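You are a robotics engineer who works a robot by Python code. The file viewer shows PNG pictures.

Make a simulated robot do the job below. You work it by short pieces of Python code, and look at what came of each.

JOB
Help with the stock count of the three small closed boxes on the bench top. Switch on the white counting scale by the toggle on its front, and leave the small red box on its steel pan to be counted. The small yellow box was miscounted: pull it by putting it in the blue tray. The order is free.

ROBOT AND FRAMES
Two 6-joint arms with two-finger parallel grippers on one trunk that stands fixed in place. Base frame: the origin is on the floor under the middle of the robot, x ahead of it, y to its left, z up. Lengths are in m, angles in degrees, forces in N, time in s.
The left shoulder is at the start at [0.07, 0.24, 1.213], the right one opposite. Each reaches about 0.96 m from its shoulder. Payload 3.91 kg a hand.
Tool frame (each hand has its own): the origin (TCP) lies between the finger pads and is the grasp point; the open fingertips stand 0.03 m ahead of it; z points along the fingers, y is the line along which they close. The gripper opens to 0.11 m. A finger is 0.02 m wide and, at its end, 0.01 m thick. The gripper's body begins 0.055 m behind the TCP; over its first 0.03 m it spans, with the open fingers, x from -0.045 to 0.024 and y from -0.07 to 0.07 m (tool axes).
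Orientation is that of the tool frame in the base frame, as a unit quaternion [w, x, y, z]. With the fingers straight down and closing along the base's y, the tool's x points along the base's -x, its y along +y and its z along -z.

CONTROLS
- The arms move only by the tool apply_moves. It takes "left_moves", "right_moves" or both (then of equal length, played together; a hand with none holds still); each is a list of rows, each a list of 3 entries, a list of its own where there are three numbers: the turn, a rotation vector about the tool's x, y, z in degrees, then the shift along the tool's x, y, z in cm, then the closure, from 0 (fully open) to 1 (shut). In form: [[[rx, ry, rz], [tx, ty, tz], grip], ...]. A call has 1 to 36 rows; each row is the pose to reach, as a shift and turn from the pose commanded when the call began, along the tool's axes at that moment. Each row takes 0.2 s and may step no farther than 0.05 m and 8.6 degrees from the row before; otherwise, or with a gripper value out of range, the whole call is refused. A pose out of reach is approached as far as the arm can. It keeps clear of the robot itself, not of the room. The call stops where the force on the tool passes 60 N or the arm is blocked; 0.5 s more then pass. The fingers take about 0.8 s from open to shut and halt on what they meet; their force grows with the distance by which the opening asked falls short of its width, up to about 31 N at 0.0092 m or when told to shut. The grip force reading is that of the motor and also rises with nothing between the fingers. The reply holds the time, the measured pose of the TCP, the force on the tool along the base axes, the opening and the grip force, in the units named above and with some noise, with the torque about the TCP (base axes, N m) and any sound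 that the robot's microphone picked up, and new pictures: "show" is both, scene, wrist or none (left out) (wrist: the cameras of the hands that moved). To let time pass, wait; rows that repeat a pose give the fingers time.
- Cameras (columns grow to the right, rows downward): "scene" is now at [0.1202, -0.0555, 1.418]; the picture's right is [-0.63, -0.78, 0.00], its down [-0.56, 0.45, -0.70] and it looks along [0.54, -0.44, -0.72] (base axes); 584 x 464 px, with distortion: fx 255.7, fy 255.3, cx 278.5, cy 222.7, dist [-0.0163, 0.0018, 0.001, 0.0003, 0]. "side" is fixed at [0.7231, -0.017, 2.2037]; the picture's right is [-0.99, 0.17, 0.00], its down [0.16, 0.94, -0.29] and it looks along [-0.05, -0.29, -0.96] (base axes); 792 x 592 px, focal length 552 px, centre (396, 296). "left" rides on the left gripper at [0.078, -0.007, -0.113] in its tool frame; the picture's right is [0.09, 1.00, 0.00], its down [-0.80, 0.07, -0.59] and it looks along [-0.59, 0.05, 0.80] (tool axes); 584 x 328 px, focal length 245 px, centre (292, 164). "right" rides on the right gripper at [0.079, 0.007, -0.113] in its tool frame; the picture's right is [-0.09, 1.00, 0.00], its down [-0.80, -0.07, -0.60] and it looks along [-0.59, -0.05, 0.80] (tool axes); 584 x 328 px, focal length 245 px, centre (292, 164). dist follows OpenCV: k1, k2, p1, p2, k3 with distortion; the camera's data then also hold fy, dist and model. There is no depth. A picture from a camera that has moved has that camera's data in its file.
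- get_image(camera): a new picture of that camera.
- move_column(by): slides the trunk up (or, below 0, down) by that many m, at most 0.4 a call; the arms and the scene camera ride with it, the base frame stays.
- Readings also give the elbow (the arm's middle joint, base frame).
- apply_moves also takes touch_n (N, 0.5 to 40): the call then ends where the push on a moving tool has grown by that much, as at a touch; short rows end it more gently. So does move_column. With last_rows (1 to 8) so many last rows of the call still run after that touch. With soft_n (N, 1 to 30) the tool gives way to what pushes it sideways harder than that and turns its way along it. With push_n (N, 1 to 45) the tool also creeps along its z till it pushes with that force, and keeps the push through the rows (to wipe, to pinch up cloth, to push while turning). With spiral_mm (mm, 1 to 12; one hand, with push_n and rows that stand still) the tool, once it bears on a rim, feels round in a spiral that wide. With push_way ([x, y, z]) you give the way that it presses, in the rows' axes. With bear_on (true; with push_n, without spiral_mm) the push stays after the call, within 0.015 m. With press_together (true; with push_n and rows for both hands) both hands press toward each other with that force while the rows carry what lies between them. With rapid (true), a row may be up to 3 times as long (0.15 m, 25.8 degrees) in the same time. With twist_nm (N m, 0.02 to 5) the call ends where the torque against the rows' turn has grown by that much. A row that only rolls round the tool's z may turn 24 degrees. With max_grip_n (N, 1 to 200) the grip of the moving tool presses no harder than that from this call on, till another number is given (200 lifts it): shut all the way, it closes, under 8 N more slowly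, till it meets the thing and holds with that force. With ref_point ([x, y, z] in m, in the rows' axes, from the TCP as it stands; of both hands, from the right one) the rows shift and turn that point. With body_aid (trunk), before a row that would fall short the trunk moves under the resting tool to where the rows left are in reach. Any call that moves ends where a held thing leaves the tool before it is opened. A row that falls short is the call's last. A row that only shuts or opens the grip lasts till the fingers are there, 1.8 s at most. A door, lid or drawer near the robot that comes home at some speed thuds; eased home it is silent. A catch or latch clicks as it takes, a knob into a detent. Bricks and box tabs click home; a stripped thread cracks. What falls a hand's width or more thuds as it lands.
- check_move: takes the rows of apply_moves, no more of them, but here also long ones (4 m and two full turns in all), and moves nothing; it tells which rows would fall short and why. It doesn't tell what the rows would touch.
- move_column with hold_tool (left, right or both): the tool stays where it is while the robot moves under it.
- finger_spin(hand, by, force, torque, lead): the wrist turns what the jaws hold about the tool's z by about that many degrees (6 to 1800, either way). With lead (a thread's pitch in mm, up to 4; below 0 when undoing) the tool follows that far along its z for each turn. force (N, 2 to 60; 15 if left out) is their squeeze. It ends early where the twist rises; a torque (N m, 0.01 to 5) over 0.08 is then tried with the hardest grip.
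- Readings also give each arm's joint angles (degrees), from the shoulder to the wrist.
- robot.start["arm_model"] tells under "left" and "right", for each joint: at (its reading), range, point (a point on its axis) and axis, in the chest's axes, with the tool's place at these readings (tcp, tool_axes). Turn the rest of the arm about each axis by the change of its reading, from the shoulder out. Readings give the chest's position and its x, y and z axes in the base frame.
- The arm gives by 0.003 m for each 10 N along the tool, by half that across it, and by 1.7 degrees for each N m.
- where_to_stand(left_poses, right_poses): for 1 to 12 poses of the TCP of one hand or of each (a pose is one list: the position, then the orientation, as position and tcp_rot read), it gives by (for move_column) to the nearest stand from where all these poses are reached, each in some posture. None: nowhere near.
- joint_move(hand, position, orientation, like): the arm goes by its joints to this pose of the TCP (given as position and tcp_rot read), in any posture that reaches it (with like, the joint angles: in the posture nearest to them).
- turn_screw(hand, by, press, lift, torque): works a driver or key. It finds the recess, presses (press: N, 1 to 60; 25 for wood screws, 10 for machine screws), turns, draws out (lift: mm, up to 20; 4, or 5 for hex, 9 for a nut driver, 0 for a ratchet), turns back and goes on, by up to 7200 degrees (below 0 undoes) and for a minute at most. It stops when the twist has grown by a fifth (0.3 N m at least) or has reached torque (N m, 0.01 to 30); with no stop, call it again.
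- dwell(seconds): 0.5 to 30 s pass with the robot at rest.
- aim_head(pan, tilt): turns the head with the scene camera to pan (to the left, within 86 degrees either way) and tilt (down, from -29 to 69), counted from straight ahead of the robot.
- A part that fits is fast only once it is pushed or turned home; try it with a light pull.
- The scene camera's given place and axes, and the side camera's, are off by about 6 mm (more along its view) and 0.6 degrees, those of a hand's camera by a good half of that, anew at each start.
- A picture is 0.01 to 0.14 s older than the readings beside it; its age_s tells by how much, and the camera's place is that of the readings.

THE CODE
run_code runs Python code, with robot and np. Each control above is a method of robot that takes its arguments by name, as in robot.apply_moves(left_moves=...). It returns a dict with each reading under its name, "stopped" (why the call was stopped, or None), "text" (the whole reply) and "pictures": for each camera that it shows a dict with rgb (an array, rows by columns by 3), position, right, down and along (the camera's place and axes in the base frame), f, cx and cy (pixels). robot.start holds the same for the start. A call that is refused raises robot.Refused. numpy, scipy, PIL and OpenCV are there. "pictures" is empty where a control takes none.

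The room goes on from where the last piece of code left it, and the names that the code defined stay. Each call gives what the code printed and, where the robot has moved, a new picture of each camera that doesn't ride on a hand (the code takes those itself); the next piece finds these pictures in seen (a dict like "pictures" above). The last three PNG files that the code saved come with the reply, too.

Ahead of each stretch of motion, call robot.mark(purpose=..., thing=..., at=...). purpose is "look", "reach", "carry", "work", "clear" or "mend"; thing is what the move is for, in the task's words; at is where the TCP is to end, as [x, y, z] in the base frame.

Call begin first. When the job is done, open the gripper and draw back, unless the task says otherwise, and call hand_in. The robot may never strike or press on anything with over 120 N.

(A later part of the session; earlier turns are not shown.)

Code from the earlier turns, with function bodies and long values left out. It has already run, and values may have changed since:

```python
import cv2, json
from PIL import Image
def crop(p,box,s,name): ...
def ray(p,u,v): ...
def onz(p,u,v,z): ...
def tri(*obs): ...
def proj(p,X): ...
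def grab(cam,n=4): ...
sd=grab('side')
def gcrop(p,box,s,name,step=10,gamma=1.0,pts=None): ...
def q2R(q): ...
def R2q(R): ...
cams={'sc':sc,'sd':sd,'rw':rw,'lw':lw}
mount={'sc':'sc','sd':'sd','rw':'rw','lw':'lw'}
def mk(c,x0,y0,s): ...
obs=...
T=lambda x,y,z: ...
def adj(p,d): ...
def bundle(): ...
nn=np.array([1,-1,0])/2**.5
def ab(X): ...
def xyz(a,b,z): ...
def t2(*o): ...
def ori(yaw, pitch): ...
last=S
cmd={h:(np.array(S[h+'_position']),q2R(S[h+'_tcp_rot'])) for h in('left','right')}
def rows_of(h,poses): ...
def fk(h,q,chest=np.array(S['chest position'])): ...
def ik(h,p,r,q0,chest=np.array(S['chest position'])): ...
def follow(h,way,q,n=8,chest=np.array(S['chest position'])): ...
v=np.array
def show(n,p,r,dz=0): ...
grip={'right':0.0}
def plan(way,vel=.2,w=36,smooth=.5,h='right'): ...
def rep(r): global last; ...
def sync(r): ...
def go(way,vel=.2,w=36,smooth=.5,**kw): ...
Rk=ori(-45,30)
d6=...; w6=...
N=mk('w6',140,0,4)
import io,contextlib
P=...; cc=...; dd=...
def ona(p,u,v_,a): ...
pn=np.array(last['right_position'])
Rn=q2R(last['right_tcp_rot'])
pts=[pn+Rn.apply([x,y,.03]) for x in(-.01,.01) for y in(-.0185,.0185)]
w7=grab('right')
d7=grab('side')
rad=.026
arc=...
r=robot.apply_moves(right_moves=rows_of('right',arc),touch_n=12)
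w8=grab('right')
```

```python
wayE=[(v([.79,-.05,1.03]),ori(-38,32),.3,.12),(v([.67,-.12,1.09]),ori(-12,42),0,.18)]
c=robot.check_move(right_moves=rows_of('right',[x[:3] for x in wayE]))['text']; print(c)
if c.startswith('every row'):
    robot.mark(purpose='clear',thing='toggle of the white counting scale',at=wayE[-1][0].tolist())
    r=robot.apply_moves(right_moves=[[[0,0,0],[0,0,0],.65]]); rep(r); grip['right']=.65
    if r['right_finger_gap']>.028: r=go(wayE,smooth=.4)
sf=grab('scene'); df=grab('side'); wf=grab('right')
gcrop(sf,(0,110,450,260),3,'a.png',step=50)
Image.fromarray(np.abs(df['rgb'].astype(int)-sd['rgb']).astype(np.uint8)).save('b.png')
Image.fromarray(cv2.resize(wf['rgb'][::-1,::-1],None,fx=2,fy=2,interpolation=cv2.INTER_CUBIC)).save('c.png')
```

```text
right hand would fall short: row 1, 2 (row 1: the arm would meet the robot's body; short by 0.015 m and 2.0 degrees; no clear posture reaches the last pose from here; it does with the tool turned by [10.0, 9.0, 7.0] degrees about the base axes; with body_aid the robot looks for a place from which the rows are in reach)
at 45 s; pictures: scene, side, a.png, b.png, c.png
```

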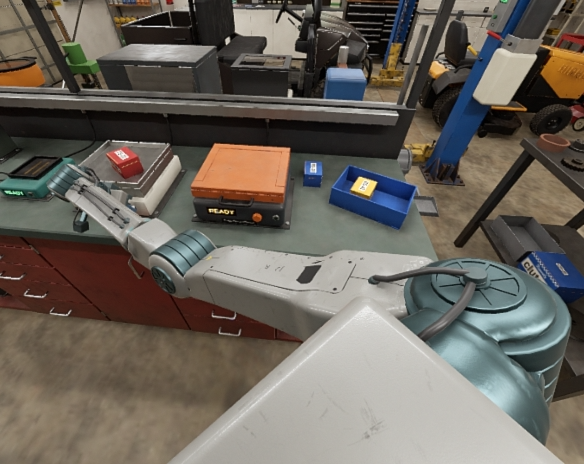

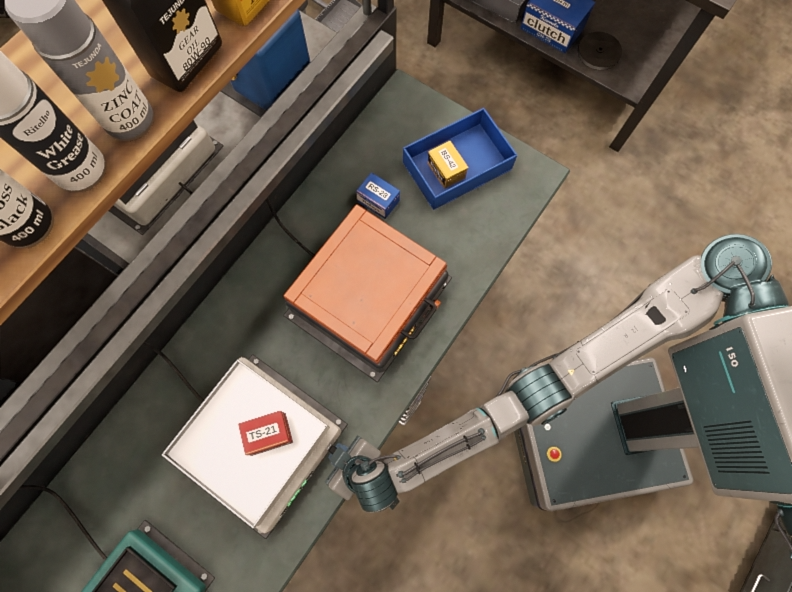

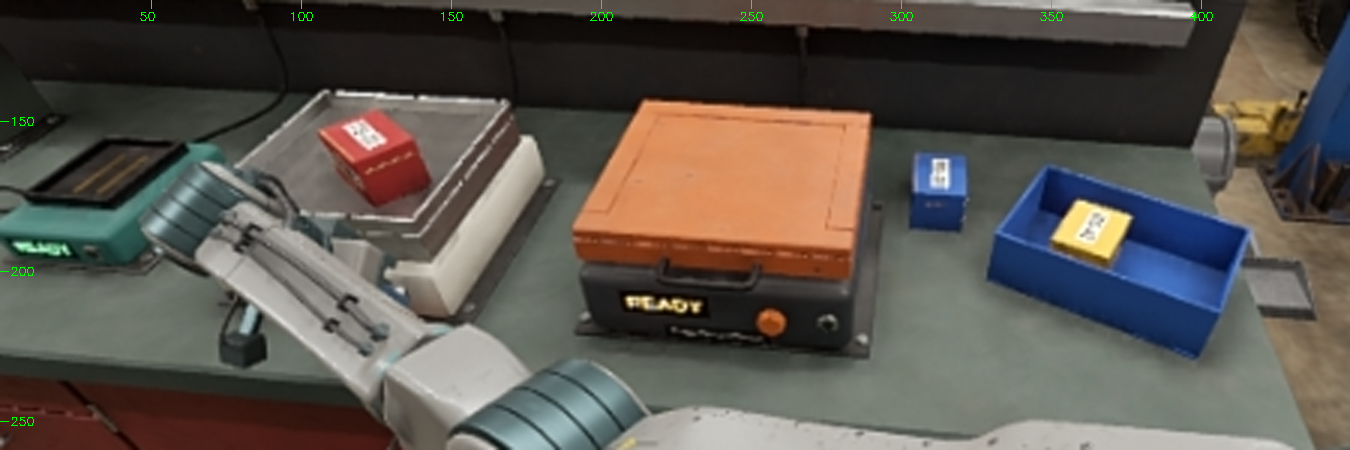

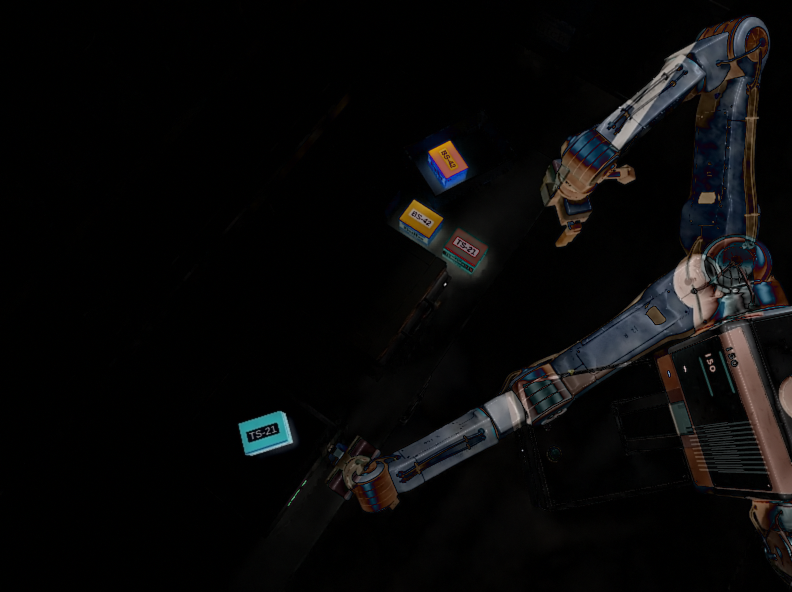

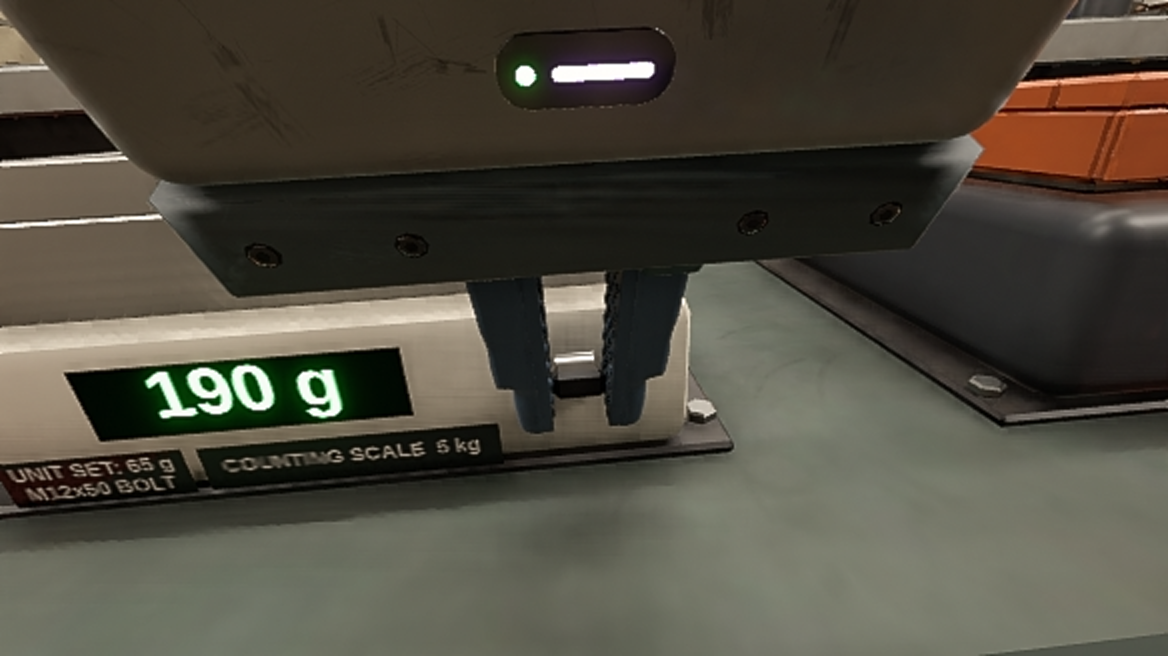

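```python
wayE=[(v([.822,-.048,1.035]),ori(-41,30),.45,.1),(v([.78,-.10,1.09]),ori(-17,37),0,.16),(v([.67,-.17,1.14]),ori(10,48),0,.18)]
grip['right']=.65
c=robot.check_move(right_moves=rows_of('right',plan(wayE,smooth=.4)))['text']; print(c)
if c.startswith('every row'):
    robot.mark(purpose='clear',thing='toggle of the white counting scale',at=wayE[-1][0].tolist())
    r=robot.apply_moves(right_moves=[[[0,0,0],[0,0,0],.65]]); rep(r)
    if r['right_finger_gap']>.028: r=go(wayE,smooth=.4)
    sf=grab('scene'); df=grab('side'); wf=grab('right')
    gcrop(sf,(0,110,450,260),3,'a.png',step=50)
    Image.fromarray(np.abs(df['rgb'].astype(int)-sd['rgb']).astype(np.uint8)).save('b.png')
    Image.fromarray(cv2.resize(wf['rgb'][::-1,::-1],None,fx=2,fy=2,interpolation=cv2.INTER_CUBIC)).save('c.png')
```

```text
every row is in reach
stopped None | t 46.7 pos [0.835, -0.05, 0.9904] ab [0.6258 0.5551 0.9904] F [-0.3, -0.2, 0.2] gap 0.039 0.2 q [63.7, -20.7, 0.0, 32.7, -35.5, -83.6, 62.1] chest 1.281
    right joints allow a turn about the tool's z of: [110.0, -230.0]
stopped None | t 49.8 pos [0.6707, -0.1683, 1.1389] ab [0.5933 0.3553 1.1389] F [0.4, -0.4, -0.5] gap 0.1077 0.0 q [36.7, -9.4, 0.0, 112.9, -2.0, -101.8, -9.0] chest 1.2815
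    right joints allow a turn about the tool's z of: [180.0, -160.0]
at 50 s; pictures: scene, side, a.png, b.png, c.png
```

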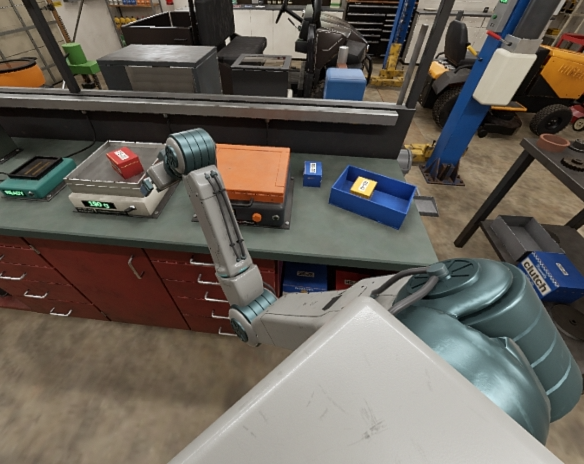

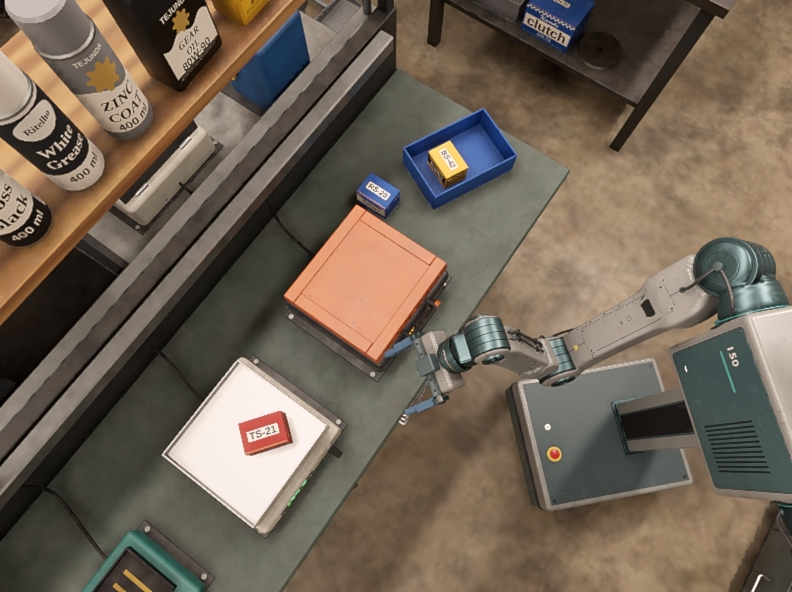

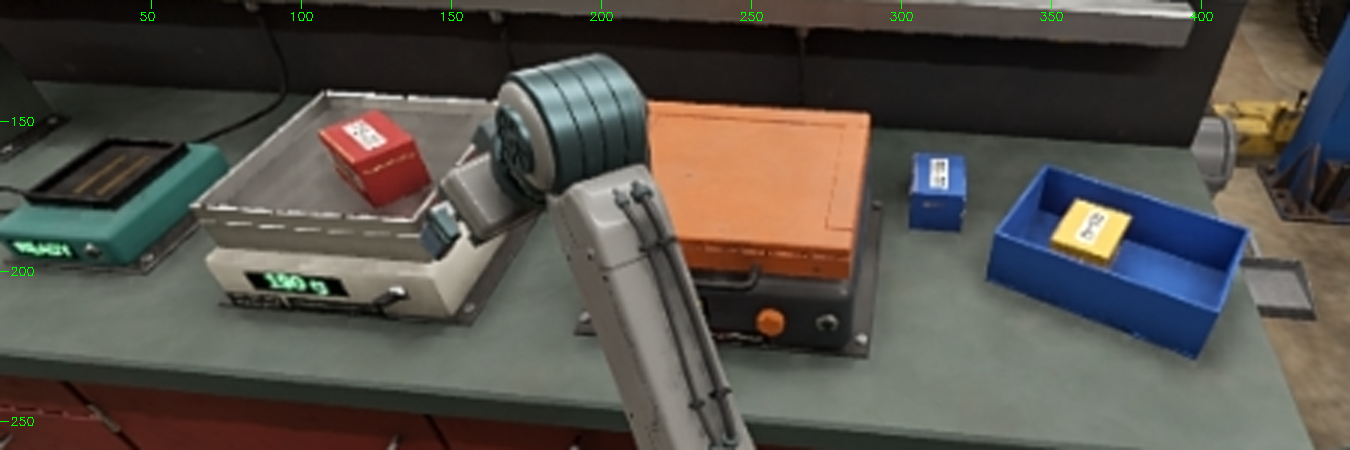

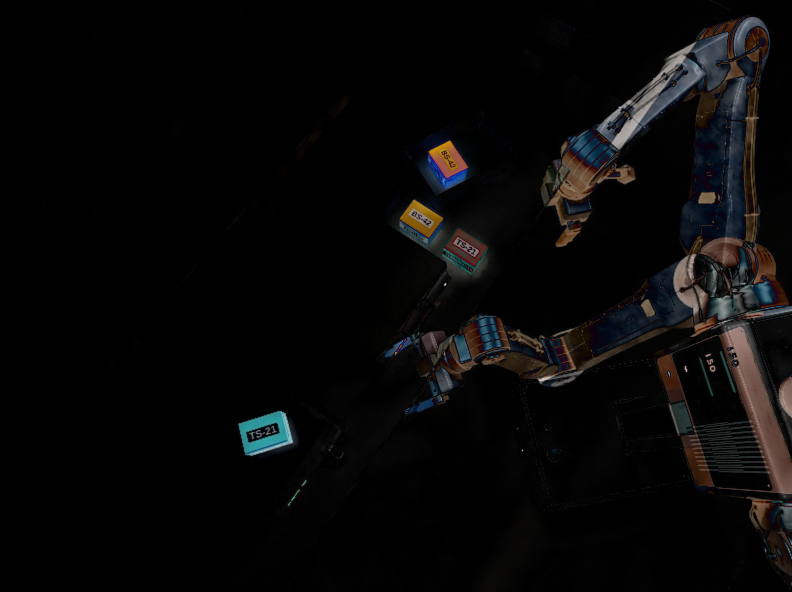

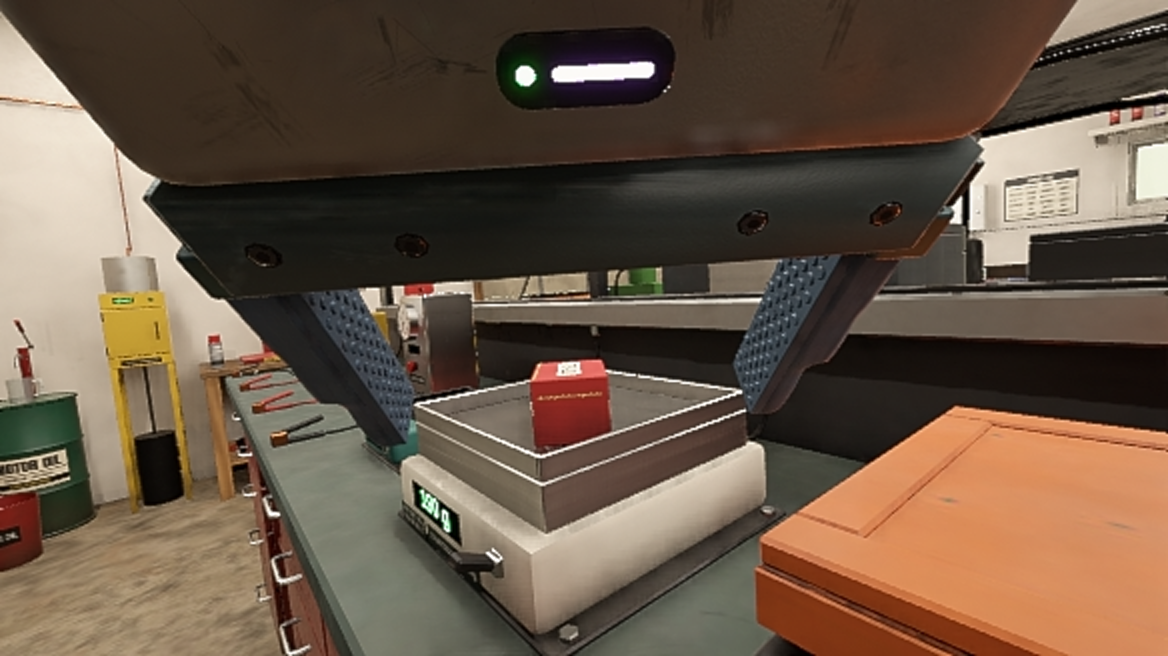

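Request:
hand_in()

```text
Handed in.
```

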